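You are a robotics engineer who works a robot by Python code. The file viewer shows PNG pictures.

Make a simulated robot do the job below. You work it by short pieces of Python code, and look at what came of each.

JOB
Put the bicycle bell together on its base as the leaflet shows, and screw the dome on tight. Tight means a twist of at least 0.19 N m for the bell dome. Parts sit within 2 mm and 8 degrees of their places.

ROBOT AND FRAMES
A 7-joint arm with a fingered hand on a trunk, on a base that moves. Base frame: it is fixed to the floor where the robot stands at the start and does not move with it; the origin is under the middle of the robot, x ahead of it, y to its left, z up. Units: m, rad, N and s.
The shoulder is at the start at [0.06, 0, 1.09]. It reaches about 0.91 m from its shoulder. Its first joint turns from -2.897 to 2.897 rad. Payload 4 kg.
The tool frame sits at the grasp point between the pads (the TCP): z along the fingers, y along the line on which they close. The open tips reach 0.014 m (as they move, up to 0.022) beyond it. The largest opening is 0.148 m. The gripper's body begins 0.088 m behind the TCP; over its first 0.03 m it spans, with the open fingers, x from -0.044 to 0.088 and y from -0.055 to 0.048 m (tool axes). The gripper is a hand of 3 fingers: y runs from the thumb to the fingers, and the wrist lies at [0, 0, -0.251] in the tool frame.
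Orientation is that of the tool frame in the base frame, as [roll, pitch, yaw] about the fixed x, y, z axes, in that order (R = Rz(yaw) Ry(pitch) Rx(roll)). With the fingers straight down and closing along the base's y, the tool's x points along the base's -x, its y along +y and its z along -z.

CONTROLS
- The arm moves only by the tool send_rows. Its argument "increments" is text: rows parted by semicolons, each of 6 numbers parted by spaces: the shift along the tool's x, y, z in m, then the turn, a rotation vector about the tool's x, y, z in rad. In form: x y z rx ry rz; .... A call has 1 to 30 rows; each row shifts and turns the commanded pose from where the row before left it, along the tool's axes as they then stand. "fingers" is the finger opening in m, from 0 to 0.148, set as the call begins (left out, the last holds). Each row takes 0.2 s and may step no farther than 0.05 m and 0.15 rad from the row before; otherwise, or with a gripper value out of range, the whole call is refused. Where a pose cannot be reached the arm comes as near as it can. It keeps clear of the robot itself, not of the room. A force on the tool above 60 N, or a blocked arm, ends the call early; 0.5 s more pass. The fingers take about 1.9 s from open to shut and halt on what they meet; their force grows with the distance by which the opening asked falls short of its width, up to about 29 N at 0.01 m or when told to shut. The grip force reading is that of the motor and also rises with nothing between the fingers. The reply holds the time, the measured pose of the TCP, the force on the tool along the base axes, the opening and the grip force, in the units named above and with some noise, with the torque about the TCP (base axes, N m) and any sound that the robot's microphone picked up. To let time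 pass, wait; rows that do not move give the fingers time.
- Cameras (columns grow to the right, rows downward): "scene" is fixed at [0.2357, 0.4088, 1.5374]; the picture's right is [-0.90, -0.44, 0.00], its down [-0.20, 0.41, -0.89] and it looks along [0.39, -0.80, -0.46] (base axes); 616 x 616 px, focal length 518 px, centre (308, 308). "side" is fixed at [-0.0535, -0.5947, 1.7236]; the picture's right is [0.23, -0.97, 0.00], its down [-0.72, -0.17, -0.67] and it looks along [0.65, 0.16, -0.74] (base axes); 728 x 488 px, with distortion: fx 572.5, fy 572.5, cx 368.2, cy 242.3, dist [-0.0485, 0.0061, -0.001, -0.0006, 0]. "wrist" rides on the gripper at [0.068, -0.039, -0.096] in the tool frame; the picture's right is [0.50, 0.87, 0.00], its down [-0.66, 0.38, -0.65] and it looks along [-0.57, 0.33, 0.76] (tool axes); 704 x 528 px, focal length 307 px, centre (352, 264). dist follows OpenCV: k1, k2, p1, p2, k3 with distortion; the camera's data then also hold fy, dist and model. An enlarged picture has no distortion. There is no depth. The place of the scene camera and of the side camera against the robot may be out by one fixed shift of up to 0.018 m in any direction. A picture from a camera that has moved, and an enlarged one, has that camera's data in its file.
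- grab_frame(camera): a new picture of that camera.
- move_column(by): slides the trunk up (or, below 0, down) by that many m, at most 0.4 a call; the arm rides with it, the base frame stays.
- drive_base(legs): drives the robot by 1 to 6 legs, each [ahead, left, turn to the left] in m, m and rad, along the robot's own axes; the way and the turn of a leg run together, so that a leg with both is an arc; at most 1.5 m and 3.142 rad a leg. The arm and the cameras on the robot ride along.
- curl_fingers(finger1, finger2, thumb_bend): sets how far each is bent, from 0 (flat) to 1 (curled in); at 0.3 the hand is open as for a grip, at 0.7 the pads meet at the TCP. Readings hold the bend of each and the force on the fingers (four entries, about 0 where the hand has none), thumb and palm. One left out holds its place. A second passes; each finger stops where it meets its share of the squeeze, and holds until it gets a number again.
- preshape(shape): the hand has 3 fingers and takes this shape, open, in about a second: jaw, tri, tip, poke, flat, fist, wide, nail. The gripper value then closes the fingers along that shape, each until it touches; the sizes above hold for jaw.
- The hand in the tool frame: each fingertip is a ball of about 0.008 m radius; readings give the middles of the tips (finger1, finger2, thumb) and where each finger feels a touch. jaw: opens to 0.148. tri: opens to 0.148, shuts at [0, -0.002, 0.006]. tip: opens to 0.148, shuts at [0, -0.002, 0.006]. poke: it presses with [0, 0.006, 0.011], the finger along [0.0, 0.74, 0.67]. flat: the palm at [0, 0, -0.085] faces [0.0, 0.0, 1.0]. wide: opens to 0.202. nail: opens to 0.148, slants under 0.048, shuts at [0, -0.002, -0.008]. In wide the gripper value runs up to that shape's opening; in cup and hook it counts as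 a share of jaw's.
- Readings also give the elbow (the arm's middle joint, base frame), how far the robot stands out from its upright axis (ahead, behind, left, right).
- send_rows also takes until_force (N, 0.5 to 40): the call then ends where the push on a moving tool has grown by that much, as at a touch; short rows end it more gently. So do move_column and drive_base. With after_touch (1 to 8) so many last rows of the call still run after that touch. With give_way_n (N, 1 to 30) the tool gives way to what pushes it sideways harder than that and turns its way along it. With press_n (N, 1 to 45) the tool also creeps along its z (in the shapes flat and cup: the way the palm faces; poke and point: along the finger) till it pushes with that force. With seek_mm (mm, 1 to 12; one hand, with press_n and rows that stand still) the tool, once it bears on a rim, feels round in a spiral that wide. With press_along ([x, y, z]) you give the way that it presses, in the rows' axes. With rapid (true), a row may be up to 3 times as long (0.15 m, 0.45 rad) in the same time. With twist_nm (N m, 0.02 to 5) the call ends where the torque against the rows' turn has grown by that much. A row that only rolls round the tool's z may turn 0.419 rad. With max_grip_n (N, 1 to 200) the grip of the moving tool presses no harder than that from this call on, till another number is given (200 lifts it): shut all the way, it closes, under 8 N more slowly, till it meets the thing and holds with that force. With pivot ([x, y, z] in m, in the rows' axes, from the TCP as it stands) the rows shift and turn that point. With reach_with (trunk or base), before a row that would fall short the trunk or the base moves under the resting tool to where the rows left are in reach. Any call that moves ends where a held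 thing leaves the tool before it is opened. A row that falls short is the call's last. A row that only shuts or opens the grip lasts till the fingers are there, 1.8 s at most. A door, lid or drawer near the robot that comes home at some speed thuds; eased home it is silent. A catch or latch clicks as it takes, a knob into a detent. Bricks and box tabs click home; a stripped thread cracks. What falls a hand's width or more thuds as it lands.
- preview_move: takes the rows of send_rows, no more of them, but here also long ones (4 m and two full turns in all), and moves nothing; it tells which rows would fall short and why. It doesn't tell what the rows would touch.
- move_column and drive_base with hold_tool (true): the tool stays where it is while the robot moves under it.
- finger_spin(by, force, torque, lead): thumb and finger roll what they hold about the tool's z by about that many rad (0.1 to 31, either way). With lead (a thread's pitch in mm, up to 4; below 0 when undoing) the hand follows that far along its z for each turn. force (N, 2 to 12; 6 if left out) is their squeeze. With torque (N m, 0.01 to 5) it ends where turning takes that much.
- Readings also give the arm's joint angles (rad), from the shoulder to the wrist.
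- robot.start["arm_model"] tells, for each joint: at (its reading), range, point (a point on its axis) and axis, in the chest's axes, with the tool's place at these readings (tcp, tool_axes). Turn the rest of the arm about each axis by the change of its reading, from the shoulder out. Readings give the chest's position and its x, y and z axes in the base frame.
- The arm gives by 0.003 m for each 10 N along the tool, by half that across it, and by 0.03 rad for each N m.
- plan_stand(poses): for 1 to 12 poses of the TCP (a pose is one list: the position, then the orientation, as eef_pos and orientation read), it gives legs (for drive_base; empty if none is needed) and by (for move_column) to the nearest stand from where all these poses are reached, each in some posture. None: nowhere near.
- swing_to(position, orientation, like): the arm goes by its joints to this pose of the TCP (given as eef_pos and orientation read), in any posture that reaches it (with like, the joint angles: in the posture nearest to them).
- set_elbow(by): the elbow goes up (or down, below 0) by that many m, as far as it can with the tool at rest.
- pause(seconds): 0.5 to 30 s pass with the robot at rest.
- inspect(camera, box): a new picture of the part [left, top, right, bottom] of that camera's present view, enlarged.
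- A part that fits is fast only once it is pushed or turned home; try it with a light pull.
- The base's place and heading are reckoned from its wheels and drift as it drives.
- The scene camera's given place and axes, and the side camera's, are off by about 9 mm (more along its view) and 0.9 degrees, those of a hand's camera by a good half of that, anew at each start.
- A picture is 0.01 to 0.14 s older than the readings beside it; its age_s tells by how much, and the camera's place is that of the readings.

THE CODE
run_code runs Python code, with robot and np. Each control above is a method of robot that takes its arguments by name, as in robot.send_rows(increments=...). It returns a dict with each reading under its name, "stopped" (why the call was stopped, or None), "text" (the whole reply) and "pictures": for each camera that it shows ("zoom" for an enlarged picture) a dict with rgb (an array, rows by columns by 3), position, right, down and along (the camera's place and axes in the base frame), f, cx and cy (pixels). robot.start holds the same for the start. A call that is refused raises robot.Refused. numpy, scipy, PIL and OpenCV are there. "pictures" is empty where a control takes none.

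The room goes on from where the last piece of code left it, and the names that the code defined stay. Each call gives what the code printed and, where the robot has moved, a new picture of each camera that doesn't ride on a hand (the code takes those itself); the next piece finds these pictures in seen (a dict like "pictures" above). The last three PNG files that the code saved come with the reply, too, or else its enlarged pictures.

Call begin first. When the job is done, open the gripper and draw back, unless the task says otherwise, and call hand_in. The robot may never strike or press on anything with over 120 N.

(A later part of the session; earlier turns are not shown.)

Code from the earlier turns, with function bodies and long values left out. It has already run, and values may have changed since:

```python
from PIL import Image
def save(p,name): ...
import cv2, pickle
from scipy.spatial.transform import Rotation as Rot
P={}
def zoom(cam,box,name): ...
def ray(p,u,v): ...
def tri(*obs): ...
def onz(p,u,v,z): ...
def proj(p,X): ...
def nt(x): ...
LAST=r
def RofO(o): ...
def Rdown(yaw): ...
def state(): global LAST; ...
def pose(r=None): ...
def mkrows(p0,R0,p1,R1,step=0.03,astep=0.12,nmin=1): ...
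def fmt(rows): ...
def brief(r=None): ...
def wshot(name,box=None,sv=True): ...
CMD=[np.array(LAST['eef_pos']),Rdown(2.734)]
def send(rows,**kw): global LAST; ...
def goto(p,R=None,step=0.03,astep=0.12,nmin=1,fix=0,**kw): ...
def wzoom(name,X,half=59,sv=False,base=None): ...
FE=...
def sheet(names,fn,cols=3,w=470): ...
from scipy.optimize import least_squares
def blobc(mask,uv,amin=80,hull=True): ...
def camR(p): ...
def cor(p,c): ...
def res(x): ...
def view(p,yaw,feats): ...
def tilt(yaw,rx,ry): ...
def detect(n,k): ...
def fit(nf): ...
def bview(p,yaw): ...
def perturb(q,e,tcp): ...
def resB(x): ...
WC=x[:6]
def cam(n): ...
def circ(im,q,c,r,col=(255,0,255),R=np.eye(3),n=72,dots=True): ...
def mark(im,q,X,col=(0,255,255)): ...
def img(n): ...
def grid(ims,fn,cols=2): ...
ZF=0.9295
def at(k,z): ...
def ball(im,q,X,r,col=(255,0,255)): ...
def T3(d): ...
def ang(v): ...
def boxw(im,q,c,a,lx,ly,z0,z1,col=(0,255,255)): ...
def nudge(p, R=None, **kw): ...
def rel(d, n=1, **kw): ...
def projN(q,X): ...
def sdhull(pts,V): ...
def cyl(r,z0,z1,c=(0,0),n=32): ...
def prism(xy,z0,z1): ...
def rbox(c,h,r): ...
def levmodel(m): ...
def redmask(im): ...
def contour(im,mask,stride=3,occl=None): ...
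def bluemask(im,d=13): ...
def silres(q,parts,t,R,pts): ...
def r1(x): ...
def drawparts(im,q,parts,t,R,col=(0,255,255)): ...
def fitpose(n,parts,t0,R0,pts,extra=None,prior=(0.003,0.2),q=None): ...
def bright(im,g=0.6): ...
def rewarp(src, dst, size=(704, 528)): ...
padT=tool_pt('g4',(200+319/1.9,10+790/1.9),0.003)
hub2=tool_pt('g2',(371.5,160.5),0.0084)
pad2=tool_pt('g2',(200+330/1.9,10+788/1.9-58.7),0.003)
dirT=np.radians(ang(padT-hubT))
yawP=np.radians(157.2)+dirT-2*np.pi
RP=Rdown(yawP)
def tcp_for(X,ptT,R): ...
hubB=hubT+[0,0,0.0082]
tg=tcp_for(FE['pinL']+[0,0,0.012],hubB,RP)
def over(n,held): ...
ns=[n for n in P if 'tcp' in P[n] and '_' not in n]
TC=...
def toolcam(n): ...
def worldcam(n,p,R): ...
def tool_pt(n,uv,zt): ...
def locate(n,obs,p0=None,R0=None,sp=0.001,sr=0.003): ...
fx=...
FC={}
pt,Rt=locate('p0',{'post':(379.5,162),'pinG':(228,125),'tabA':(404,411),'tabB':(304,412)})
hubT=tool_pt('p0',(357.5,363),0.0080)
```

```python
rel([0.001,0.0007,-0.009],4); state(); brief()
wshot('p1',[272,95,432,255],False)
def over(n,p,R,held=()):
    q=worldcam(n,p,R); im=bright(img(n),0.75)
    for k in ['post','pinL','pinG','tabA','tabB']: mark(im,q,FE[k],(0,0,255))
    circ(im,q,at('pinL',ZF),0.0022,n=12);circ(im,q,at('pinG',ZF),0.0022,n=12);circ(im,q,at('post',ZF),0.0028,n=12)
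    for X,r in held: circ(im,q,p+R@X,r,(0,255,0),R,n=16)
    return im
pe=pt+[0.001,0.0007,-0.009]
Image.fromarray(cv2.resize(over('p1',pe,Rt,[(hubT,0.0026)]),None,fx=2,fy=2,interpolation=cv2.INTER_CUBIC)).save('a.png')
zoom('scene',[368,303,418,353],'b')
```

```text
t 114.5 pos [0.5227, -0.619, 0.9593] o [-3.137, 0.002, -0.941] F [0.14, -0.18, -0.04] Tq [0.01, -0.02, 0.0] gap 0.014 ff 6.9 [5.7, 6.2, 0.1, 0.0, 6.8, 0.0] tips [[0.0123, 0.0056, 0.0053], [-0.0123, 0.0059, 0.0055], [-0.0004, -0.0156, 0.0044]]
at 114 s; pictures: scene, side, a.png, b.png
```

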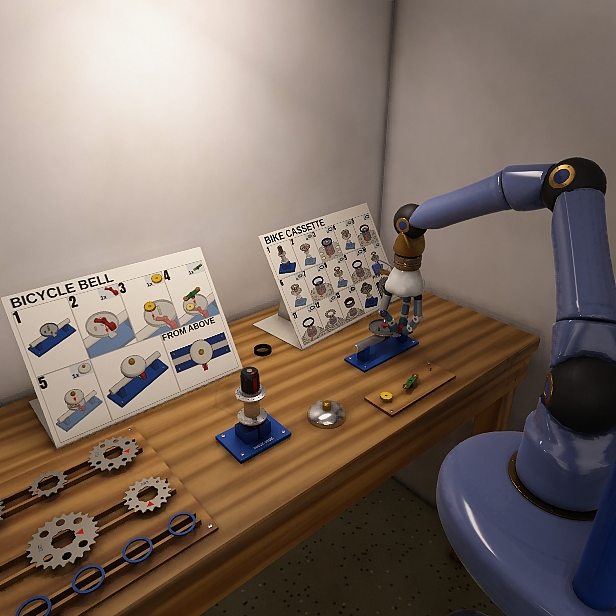

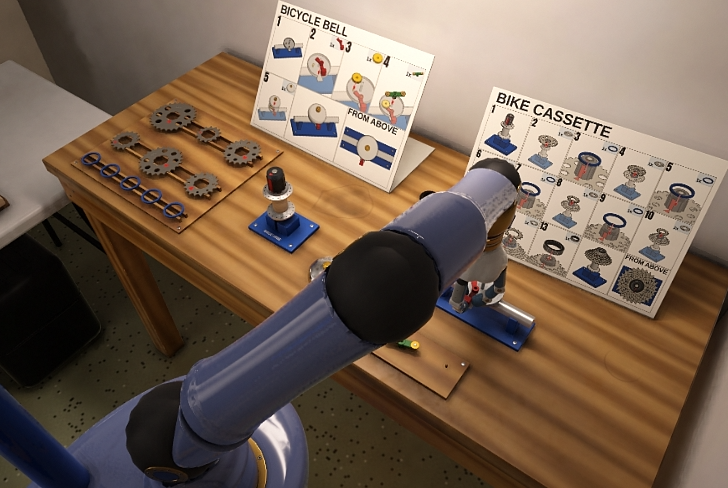

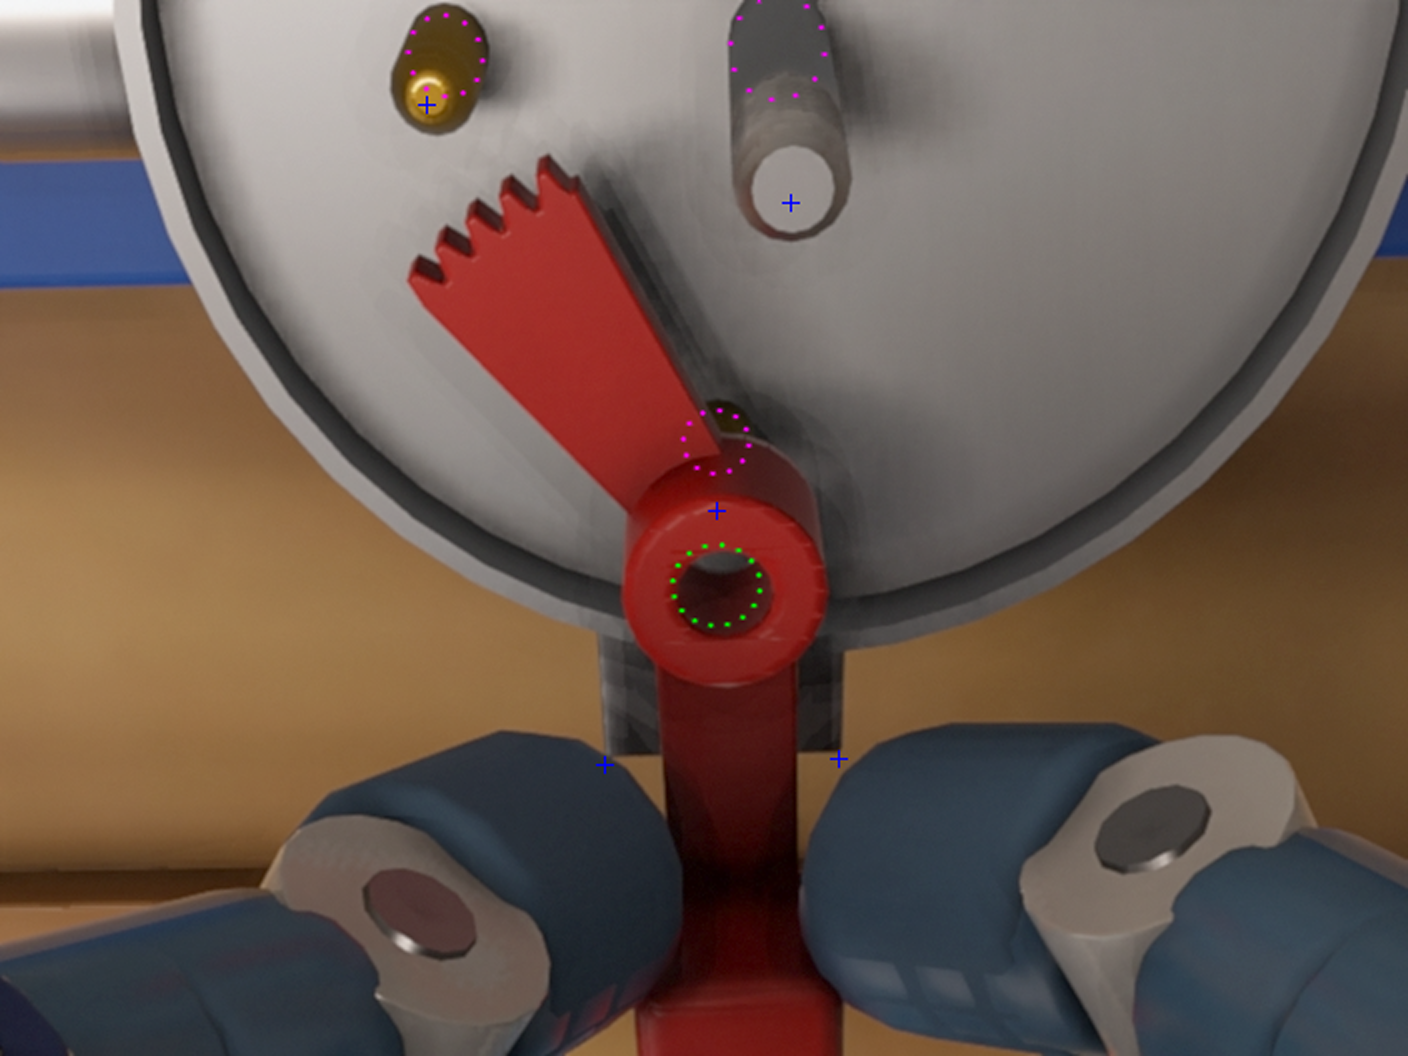

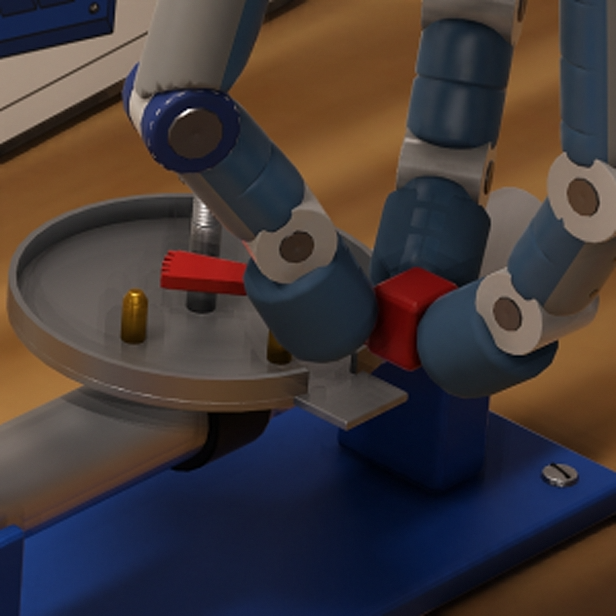

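```python
pt,Rt=locate('p1',{'post':(396.5,94.5),'pinG':(214,48.5),'tabA':(421.5,375.5)},pe,Rt); print(pt,CMD[0])
hubT=tool_pt('p1',(362.5,296.5),0.0080); hw=pt+Rt@hubT; print('hubT',hubT,'hub world',hw,'pin',FE['pinL'],FE['pinL']-hw)
# sector's middle tooth, wrist against scene, as a check of depth
qs=cor(P['b'],FC['sc']); qw=worldcam('p1',pt,Rt)
X,e=tri((qw,471/2,222/2),(qs,165,265)); print('tooth',X,e,'height under hub top',hw[2]-X[2],'(flat: 0.0054)', np.linalg.norm((X-hw)[:2]), ang(X-hw))
im=img('b'); 
for k in ['post','pinL','pinG','tabA','tabB']: mark(im,qs,FE[k],(0,255,0))
boxw(im,qs,hw+0.031*np.array([np.cos(np.radians(157.2)),np.sin(np.radians(157.2)),0]),np.radians(157.2),0.012,0.013,hw[2]-0.0082,hw[2]+0.0054)
Image.fromarray(cv2.resize(im,None,fx=1.5,fy=1.5)).save('a.png')
```

```text
locate p1 dp [-0.35  0.47  0.22] dr [ 0.1 -0.7 -3.6] res [ 0.1  0.4  0.2 -0.5 -0.5  0.2]
[ 0.5211 -0.6176  0.9585] [ 0.5233 -0.6179  0.9597]
hubT [ 0.0242 -0.0163  0.008 ] hub world [ 0.5485 -0.6276  0.9506] pin [ 0.5495 -0.6277  0.9401] [ 0.001  -0.0001 -0.0105]
tooth [ 0.5724 -0.6232  0.9473] [9e-05, 9e-05] height under hub top 0.0032973111301145552 (flat: 0.0054) 0.024358777779834223 10.297757003933333
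at 114 s; pictures: a.png
```

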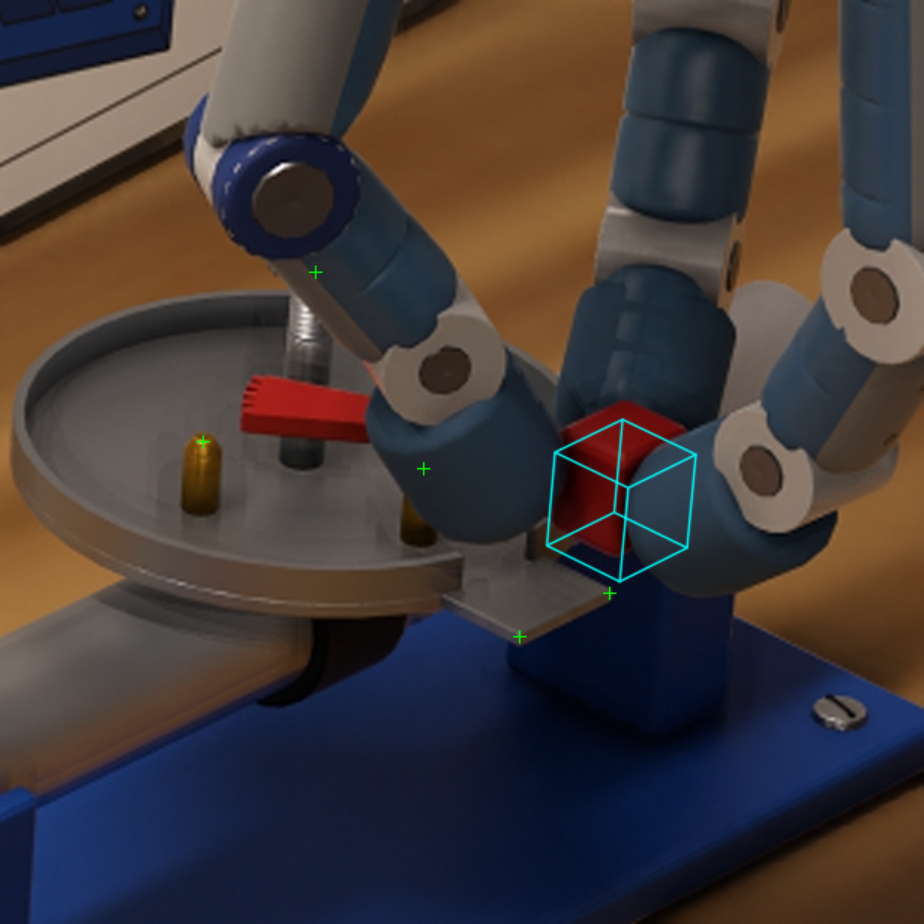

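```python
wshot('p2',[282,125,432,275],False)
k=1.9; D=dict(f=P['g4']['f']*k,cx=(P['g4']['cx']-250)*k,cy=(P['g4']['cy']-10)*k)
D['cx']+=90
ims=[bright(rewarp(n,D,(390,900))) for n in ['g2','g4','p0','p2']]
for im in ims:
    for y in (130,316,476,740,842): im[y,::4]=(255,255,0)
    for x in (220,390-1): im[::4,x]=(255,255,0)
grid(ims,'a.png',4)
```

```text
at 114 s; pictures: a.png
```

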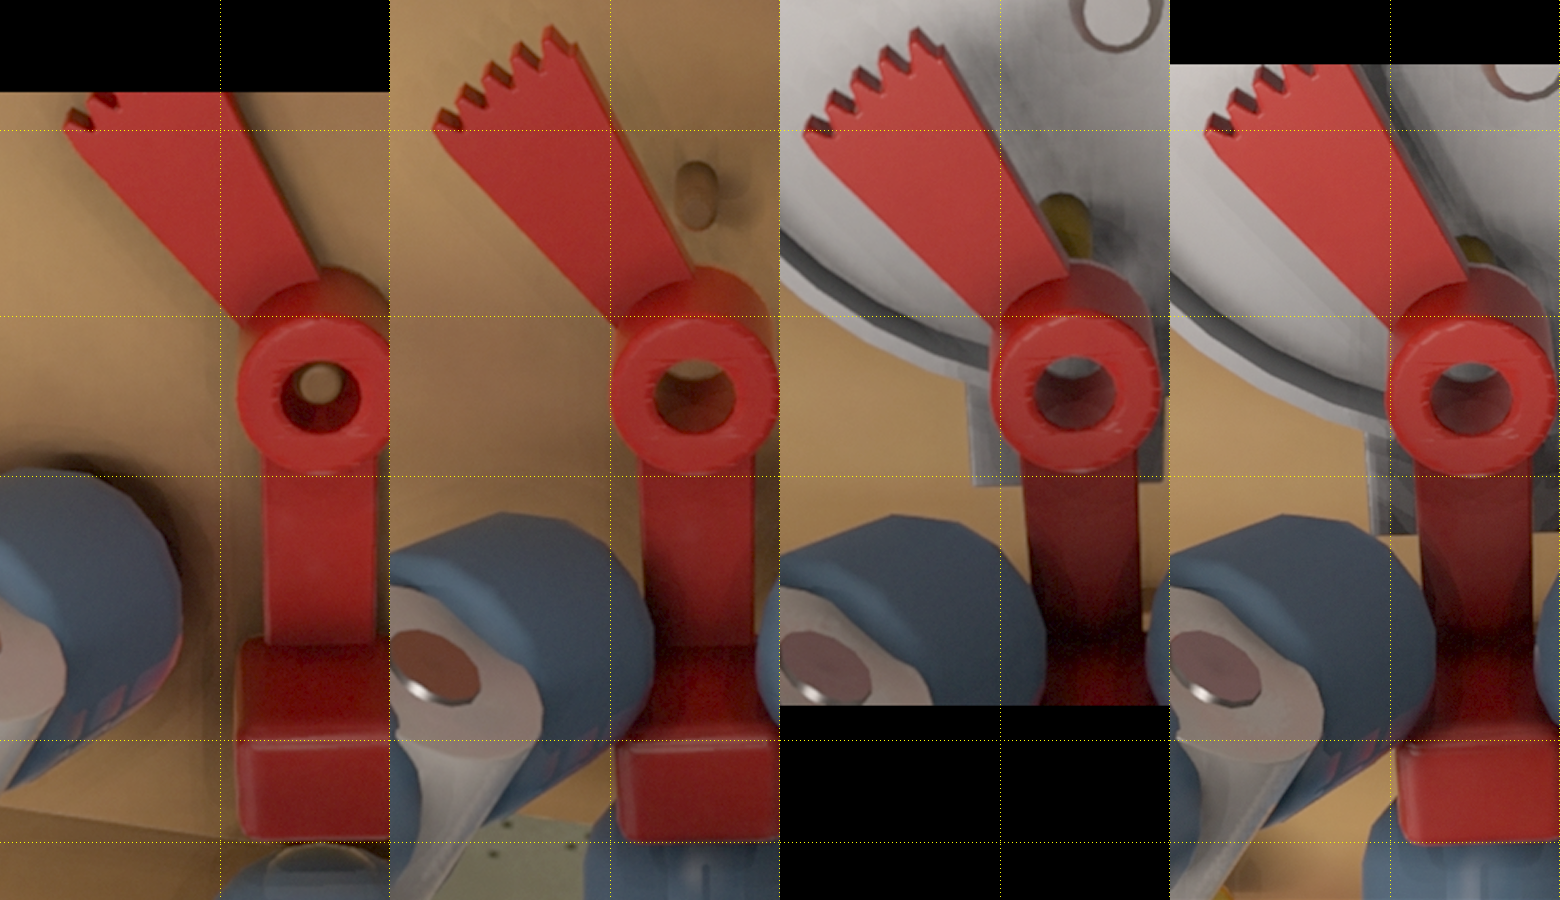

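```python
rel([0.0005,0,0]); rel([0,0,-0.007],10,until_force=2.5); state(); brief()
wshot('p3',[272,105,432,265],False); Image.fromarray(bright(img('p3'),0.7)).save('a.png')
zoom('scene',[368,303,418,353],'b')
```

```text
t 117.9 pos [0.5239, -0.618, 0.9519] o [-3.137, 0.002, -0.941] F [-0.23, -0.11, 0.23] Tq [0.04, -0.02, -0.03] gap 0.0136 ff 7.1 [5.8, 5.8, 0.1, 0.1, 6.0, 0.0] tips [[0.0117, 0.006, 0.0057], [-0.0121, 0.0064, 0.0059], [-0.0006, -0.0141, 0.0056]]
at 118 s; pictures: scene, side, a.png, b.png
```

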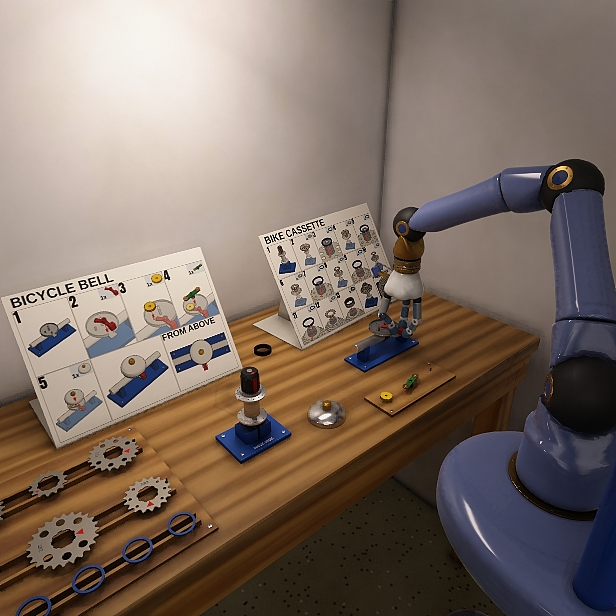

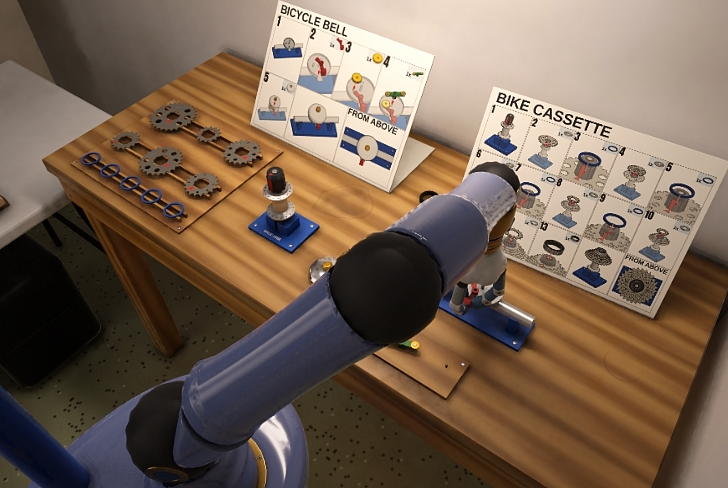

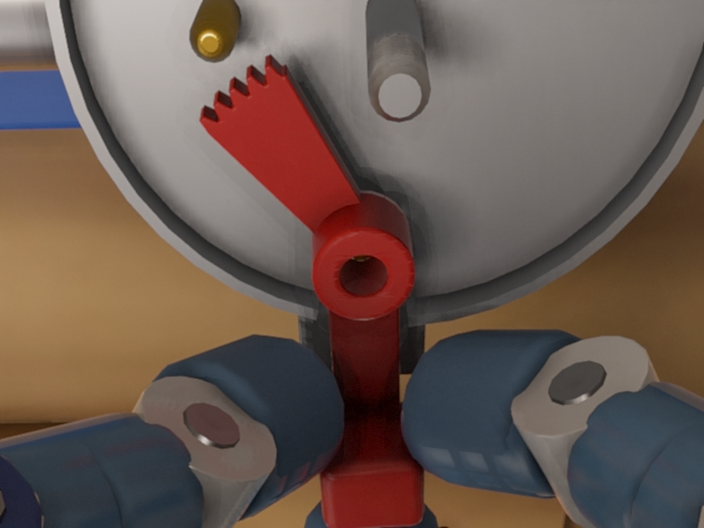

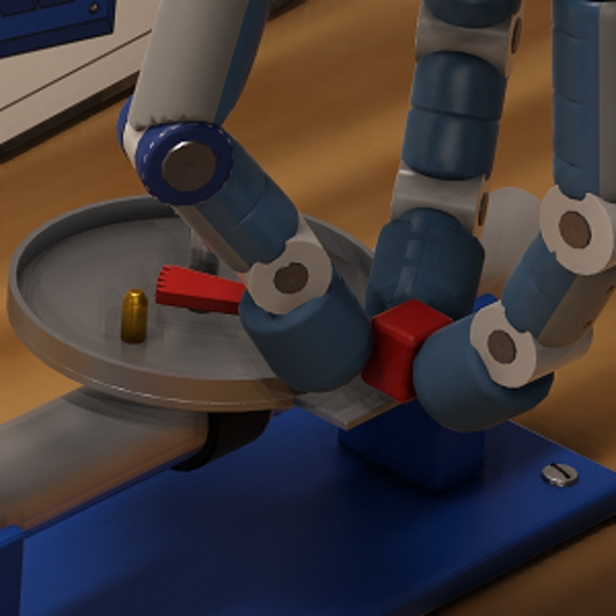

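```python
pt3,Rt3=locate('p3',{'post':(400,96),'pinG':(209.5,42),'tabA':(425,372)},pt+[0.0005,0,-0.007],Rt); print(pt3)
wshot('p4',[325,150,385,210],False)
im=bright(img('p4'),0.6); q=worldcam('p4',pt3,Rt3); circ(im,q,FE['pinL'],0.001,(0,255,0),n=12); circ(im,q,FE['pinL']-[0,0,0.002],0.0022,(0,255,255),n=16)
Image.fromarray(im).save('a.png')
qs=cor(P['b'],FC['sc']); qw=worldcam('p3',pt3,Rt3)
X,e=tri((qw,234,88),(qs,161,279)); print('tooth',X,e)
X2,e=tri((qw,372,498),(qs,414,318)); print('pad',X2,e)
for z in (0.944,0.946,0.948): print(z,onz(qw,363.5,275,z)-FE['pinL'])
```

```text
locate p3 dp [ 0.39 -0.15  0.15] dr [ 1.6  1.4 -1.4] res [ 0.1 -0.4  0.1  0.2 -0.4  0.3]
[ 0.5219 -0.6178  0.9516]
tooth [ 0.5733 -0.6236  0.9438] [0.00015, 0.00015]
pad [ 0.521  -0.6169  0.9514] [0.00048, 0.00048]
0.944 [-0.0014  0.0003  0.0039]
0.946 [-0.0004 -0.0001  0.0059]
0.948 [ 0.0005 -0.0005  0.0079]
at 118 s; pictures: a.png
```

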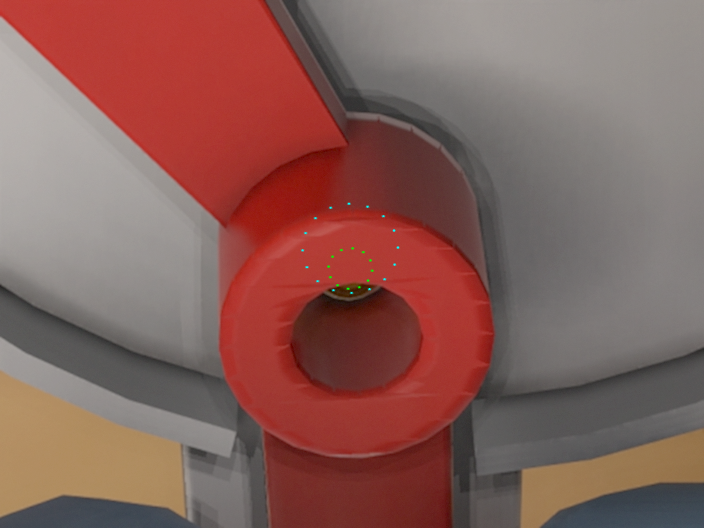

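```python
uP=np.array([np.cos(np.radians(157.2)),np.sin(np.radians(157.2)),0])
rel(uP*0.001,2); state()
wshot('p5',[325,150,385,210],False)
rel([0,0,-0.002],4,until_force=2.5); state(); brief()
wshot('p6',[325,150,385,210],False); wshot('p7',[272,105,432,265],False)
zoom('scene',[368,303,418,353],'b')
grid([bright(img(n),0.6) for n in ['p5','p6','p7']]+[img('b')],'a.png')
```

```text
t 120.9 pos [0.523, -0.6178, 0.9508] o [-3.137, 0.002, -0.941] F [-0.33, -0.01, -0.06] Tq [-0.01, 0.02, -0.05] gap 0.0134 ff 7.3 [5.6, 5.5, 0.0, 0.1, 6.2, 0.0] tips [[0.0117, 0.006, 0.0057], [-0.0125, 0.0054, 0.0066], [-0.0006, -0.0141, 0.0056]]
at 121 s; pictures: scene, side, b.png, a.png
```

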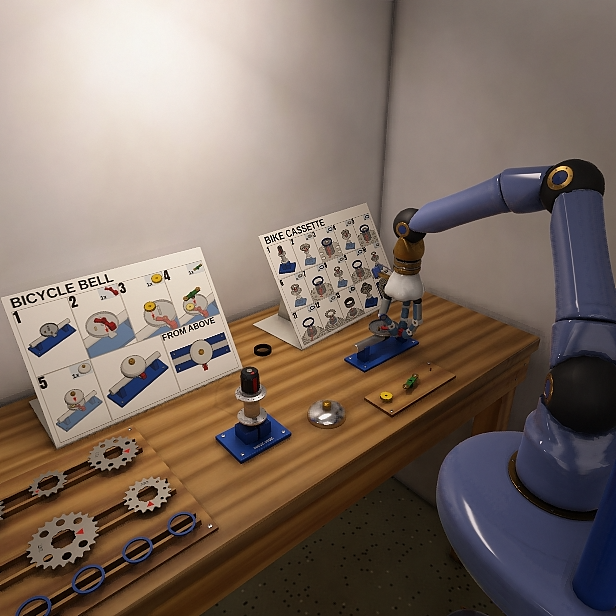

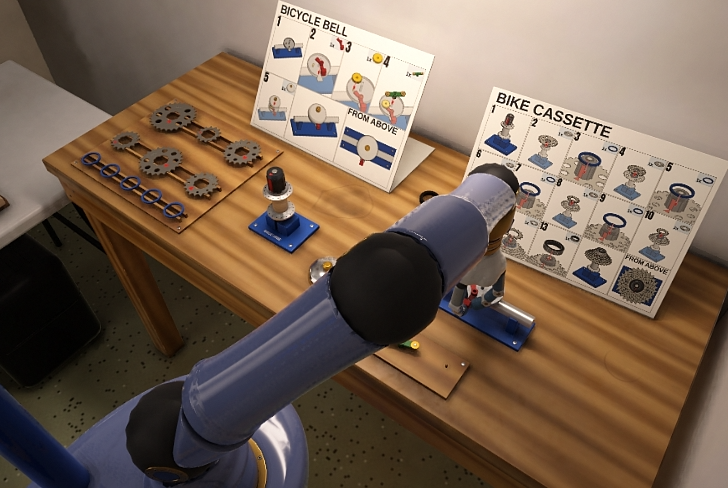

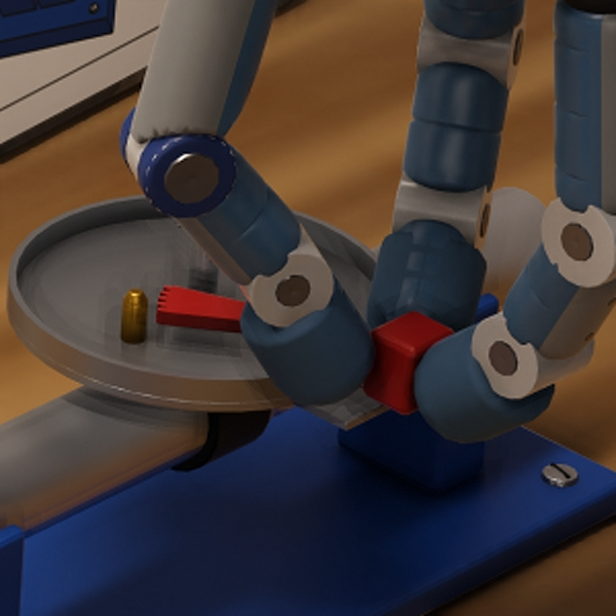

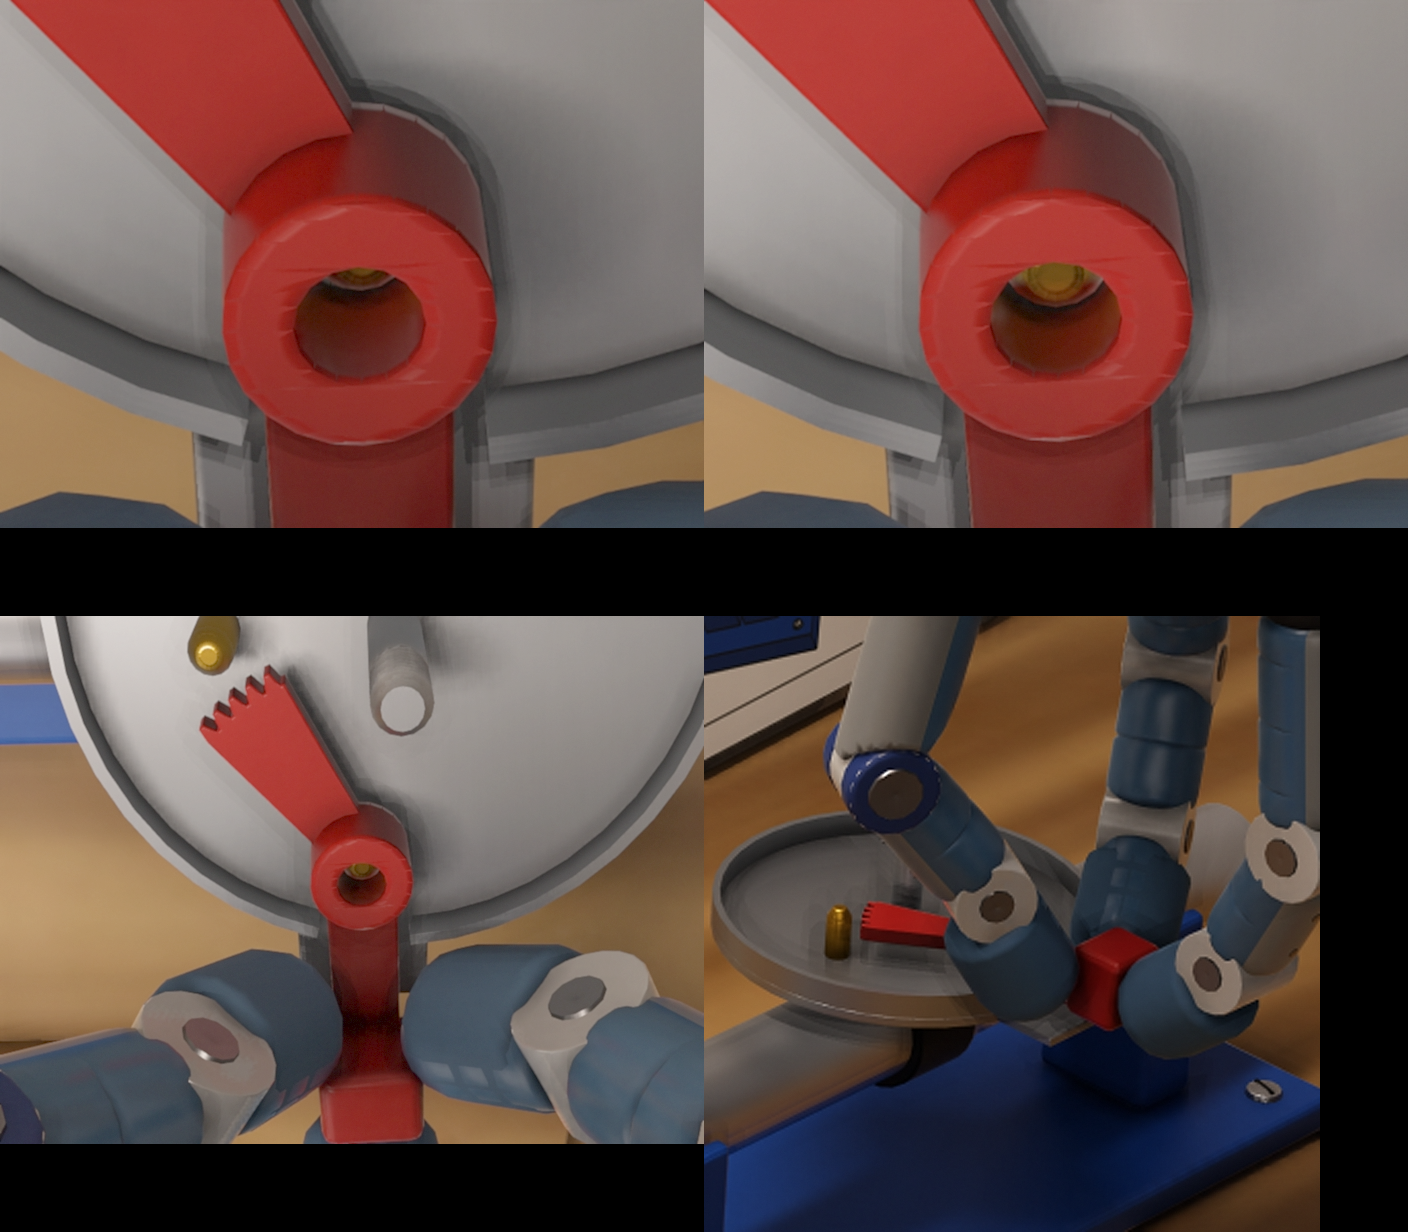

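```python
rel([0,0,-0.003],5,until_force=2.5); state(); brief()
wshot('p5',[272,105,432,265],False)
rel([0,0,-0.0045],9,until_force=2.5); state(); brief()
wshot('p6',[325,150,385,210],False); wshot('p7',[272,105,432,265],False)
zoom('scene',[368,303,418,353],'b')
grid([bright(img(n),0.6) for n in ['p5','p6','p7']]+[img('b')],'a.png')
```

```text
t 122.6 pos [0.523, -0.6188, 0.9466] o [-3.137, 0.002, -0.941] F [-0.68, 0.14, 0.5] Tq [-0.02, 0.0, 0.03] gap 0.0135 ff 7.2 [5.9, 6.8, 0.1, 0.0, 6.3, 0.1] tips [[0.0117, 0.006, 0.0057], [-0.0125, 0.0054, 0.0066], [0.0003, -0.0156, 0.0059]]
STOPPED: stopped in row 8: the force on the tool changed by as much as was asked; the commanded pose now lies on the row's line, as far along as the tool got
t 125.2 pos [0.5216, -0.6181, 0.945] o [-3.137, 0.002, -0.941] F [0.03, -0.04, 1.59] Tq [-0.02, -0.02, -0.01] gap 0.0136 ff 6.8 [5.7, 6.3, 0.0, 0.0, 6.6, 0.1] tips [[0.0117, 0.006, 0.0057], [-0.0125, 0.0054, 0.0066], [0.0003, -0.0156, 0.0059]]
at 125 s; pictures: scene, side, b.png, a.png
```

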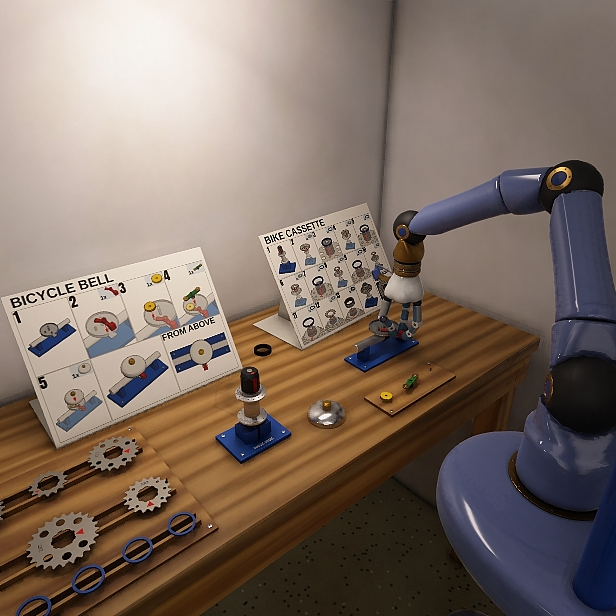

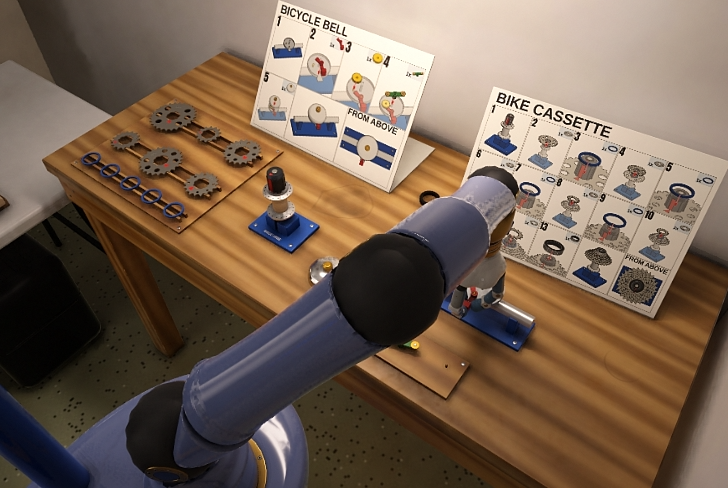

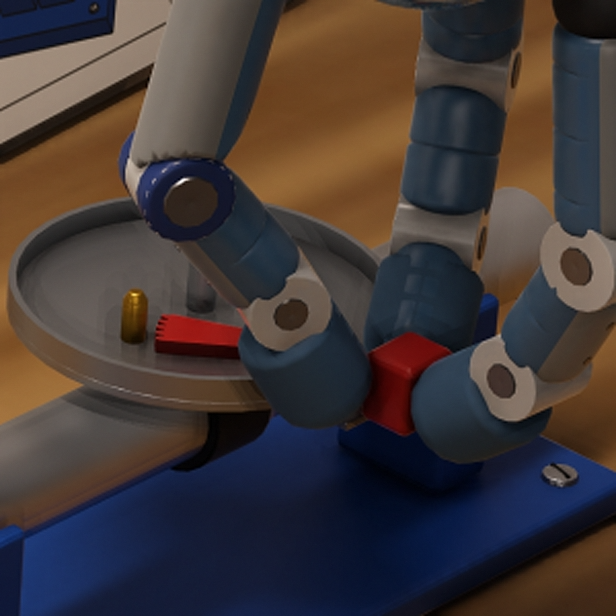

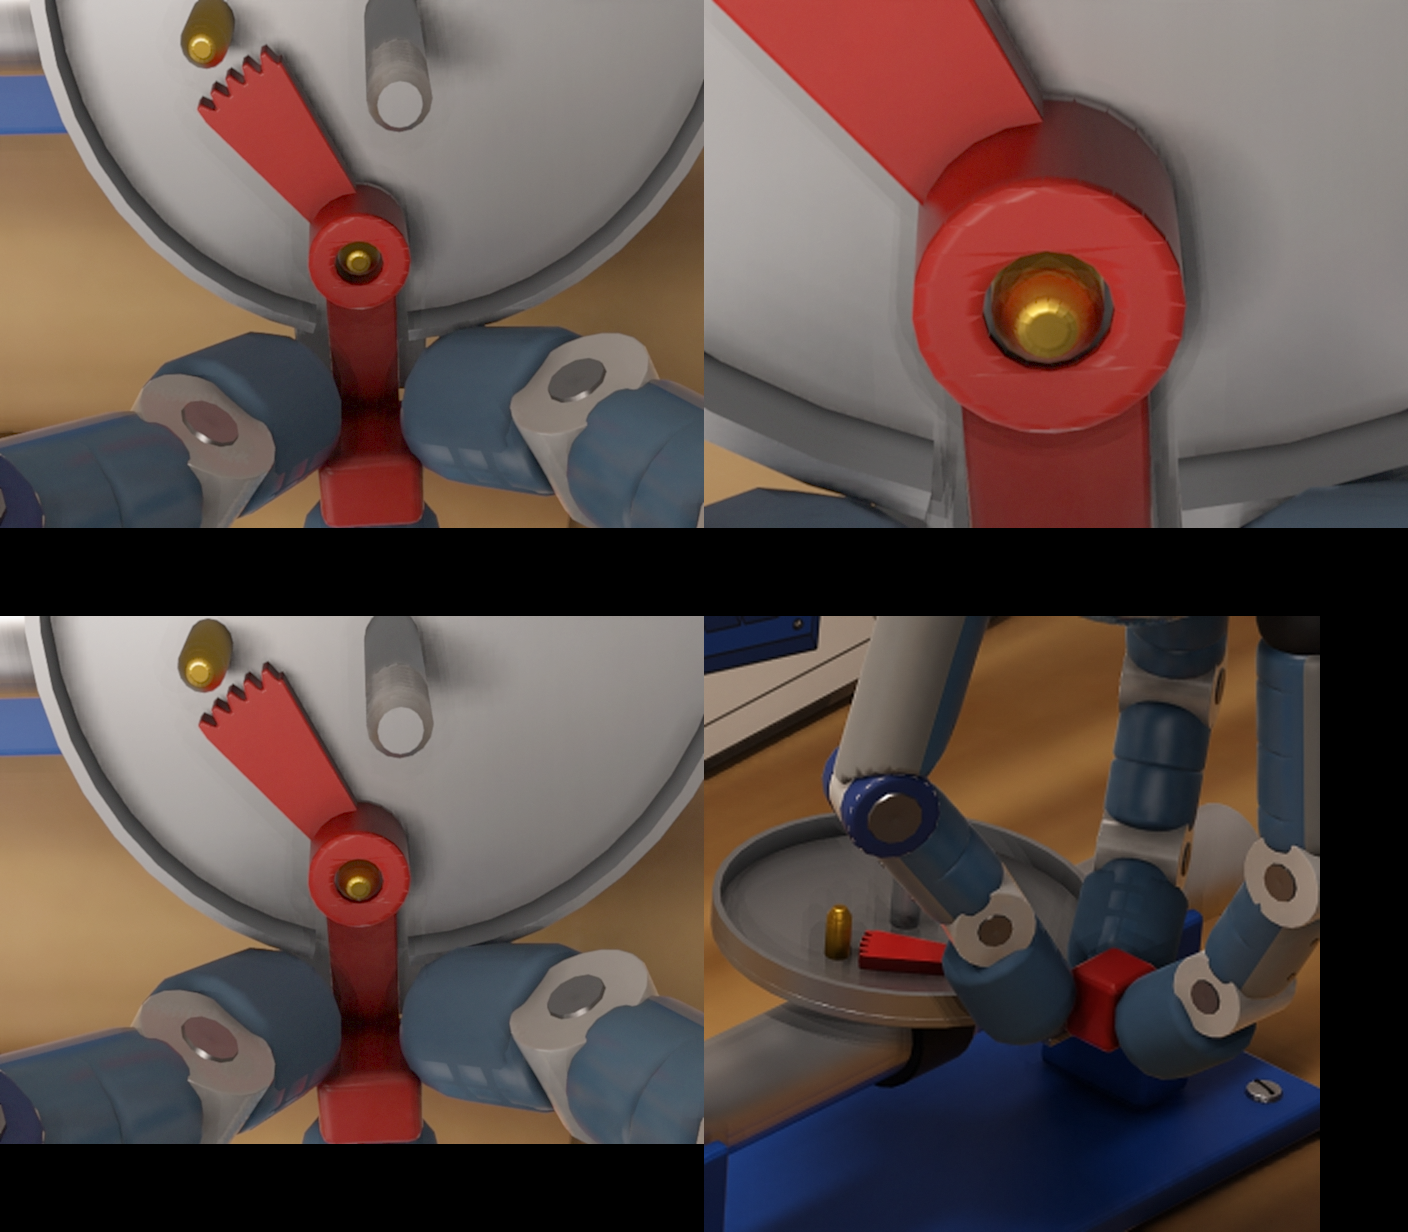

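```python
rel([0,0,0.0003])
send('0 0 0 0 0 0',fingers=0.022); state(); brief()
wshot('p8',[272,105,432,265],False)
rel([0,0,0.02],5); rel([0,0,0.02],2); send('0 0 0 0 0 0',fingers=0.06); state(); brief()
wshot('p9',[252,50,452,250],False)
zoom('scene',[360,303,410,353],'b')
grid([bright(img(n),0.7) for n in ['p8','p9']]+[img('b')],'a.png')
```

```text
t 127.3 pos [0.5217, -0.618, 0.9451] o [-3.137, 0.002, -0.941] F [-0.06, -0.03, 0.38] Tq [-0.02, -0.02, 0.03] gap 0.021 ff 0.1 [0.1, 0.0, 0.1, 0.0, 0.0, 0.0] tips [[0.0166, 0.0096, 0.0064], [-0.0155, 0.009, 0.0051], [-0.0003, -0.0195, 0.0062]]
t 130.9 pos [0.5238, -0.6162, 0.9842] o [-3.137, 0.002, -0.941] F [-0.06, 0.02, -0.35] Tq [-0.02, 0.0, 0.0] gap 0.058 ff 0.1 [0.1, 0.1, 0.0, 0.0, 0.0, 0.0] tips [[0.0327, 0.019, 0.0064], [-0.0322, 0.0185, 0.0061], [-0.0003, -0.037, 0.0053]]
at 131 s; pictures: scene, side, b.png, a.png
```

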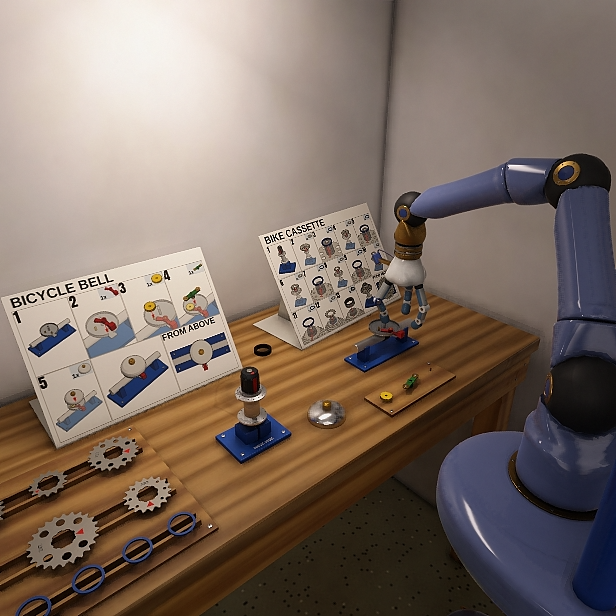

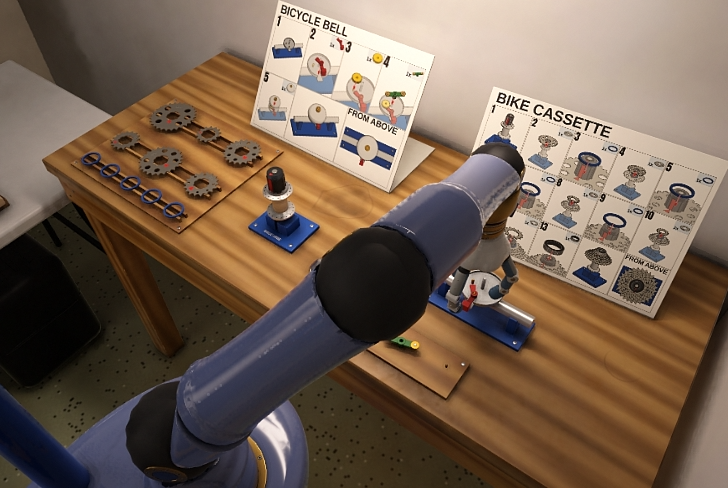

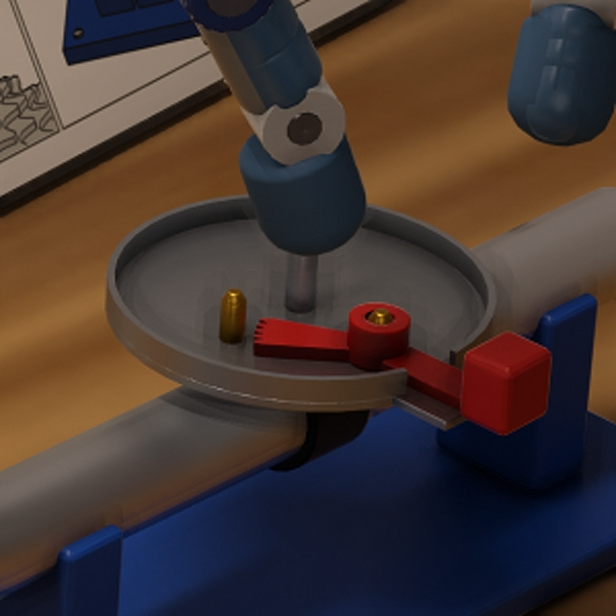

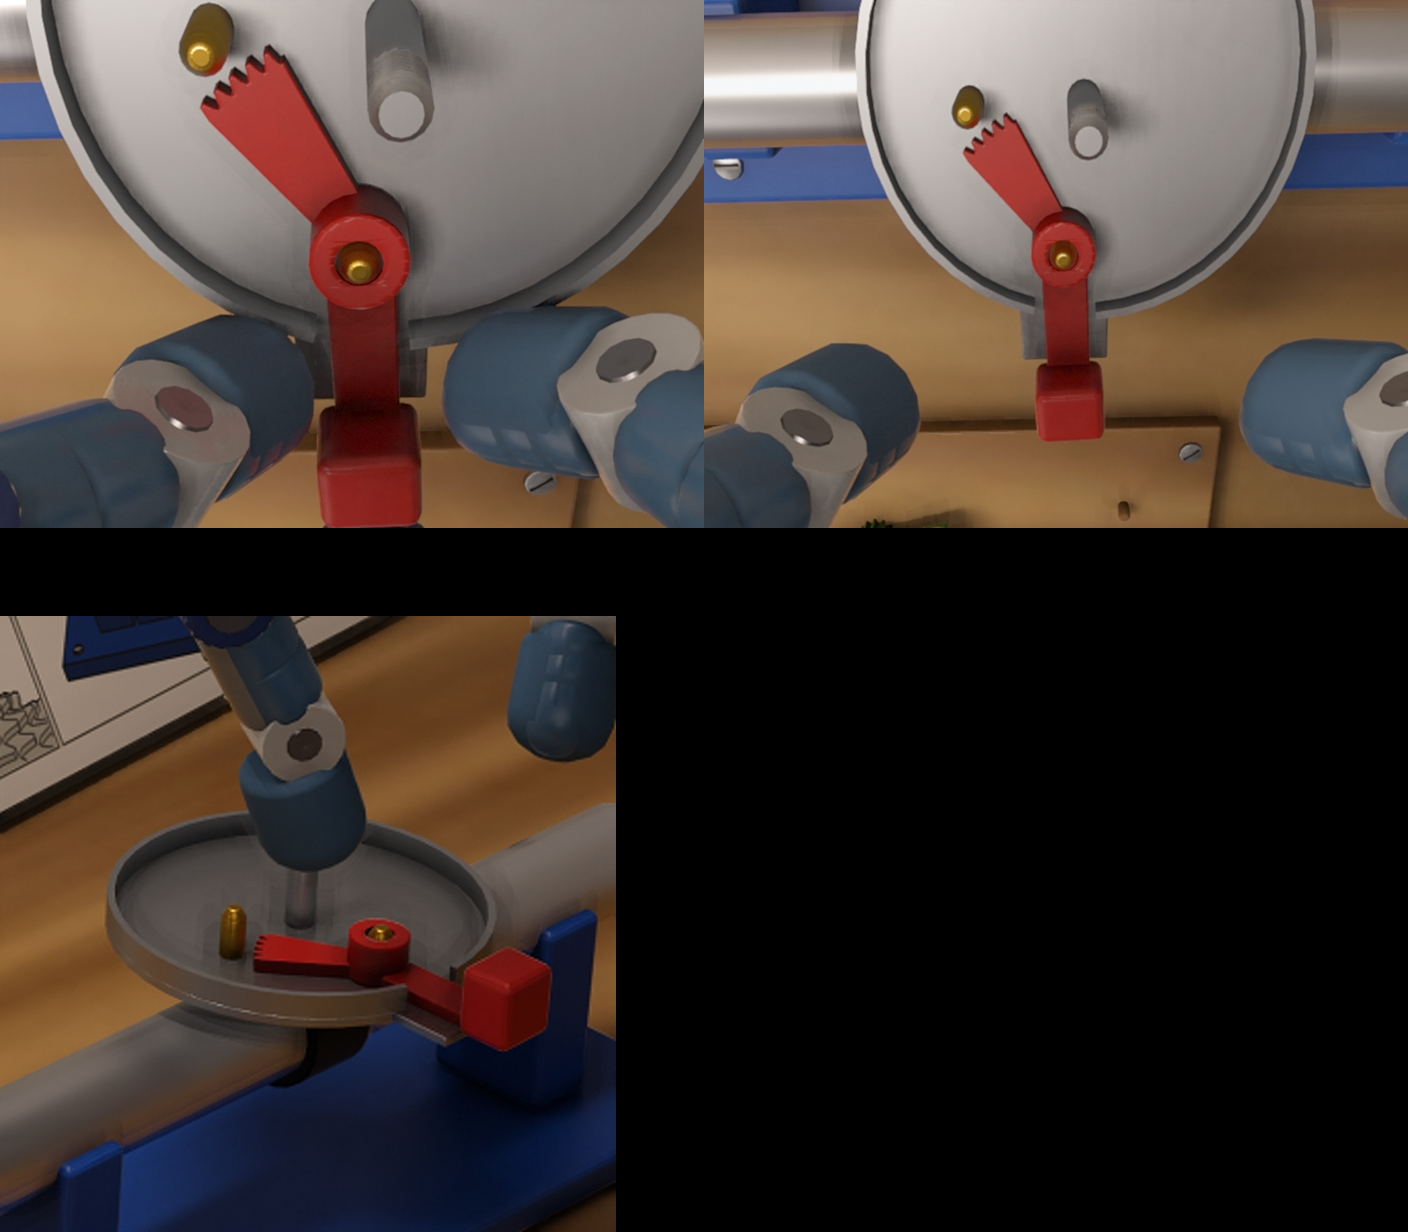

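```python
yawG=np.radians(197); RG=Rdown(yawG)
goto([0.52,-0.60,1.02],Rdown(-0.94))
goto([0.50,-0.53,1.02],Rdown(1.2),astep=0.14)
goto(np.r_[FE['gear'][:2],1.0],RG,astep=0.14,fingers=0.04)
goto(np.r_[FE['gear'][:2],0.90],RG,step=0.015); state(); brief(); print(LAST['joint angles'],CMD[0])
wshot('h0',[262,130,442,310],False)
def showgear(n,p,R):
    q=worldcam(n,p,R); im=img(n); circ(im,q,FE['gear'],0.013); circ(im,q,FE['gear'],0.0025,n=12); mark(im,q,np.r_[p[:2],FE['gear'][2]],(0,255,0)); return im
Image.fromarray(showgear('h0',CMD[0],CMD[1])).save('a.png')
zoom('scene',[350,355,420,425],'b')
```

```text
t 141.3 pos [0.4979, -0.4534, 0.9004] o [-3.137, -0.004, -2.845] F [-0.31, -0.13, 0.43] Tq [-0.01, -0.02, 0.01] gap 0.041 ff 0.0 [0.0, 0.0, 0.1, 0.0, 0.1, 0.0] tips [[0.0241, 0.0139, 0.0064], [-0.0252, 0.0141, 0.0053], [0.0003, -0.0285, 0.005]]
[-2.08, -1.175, -1.607, 2.157, -1.257, 1.332, -1.223] [ 0.4963 -0.4529  0.9   ]
at 141 s; pictures: scene, side, a.png, b.png
```

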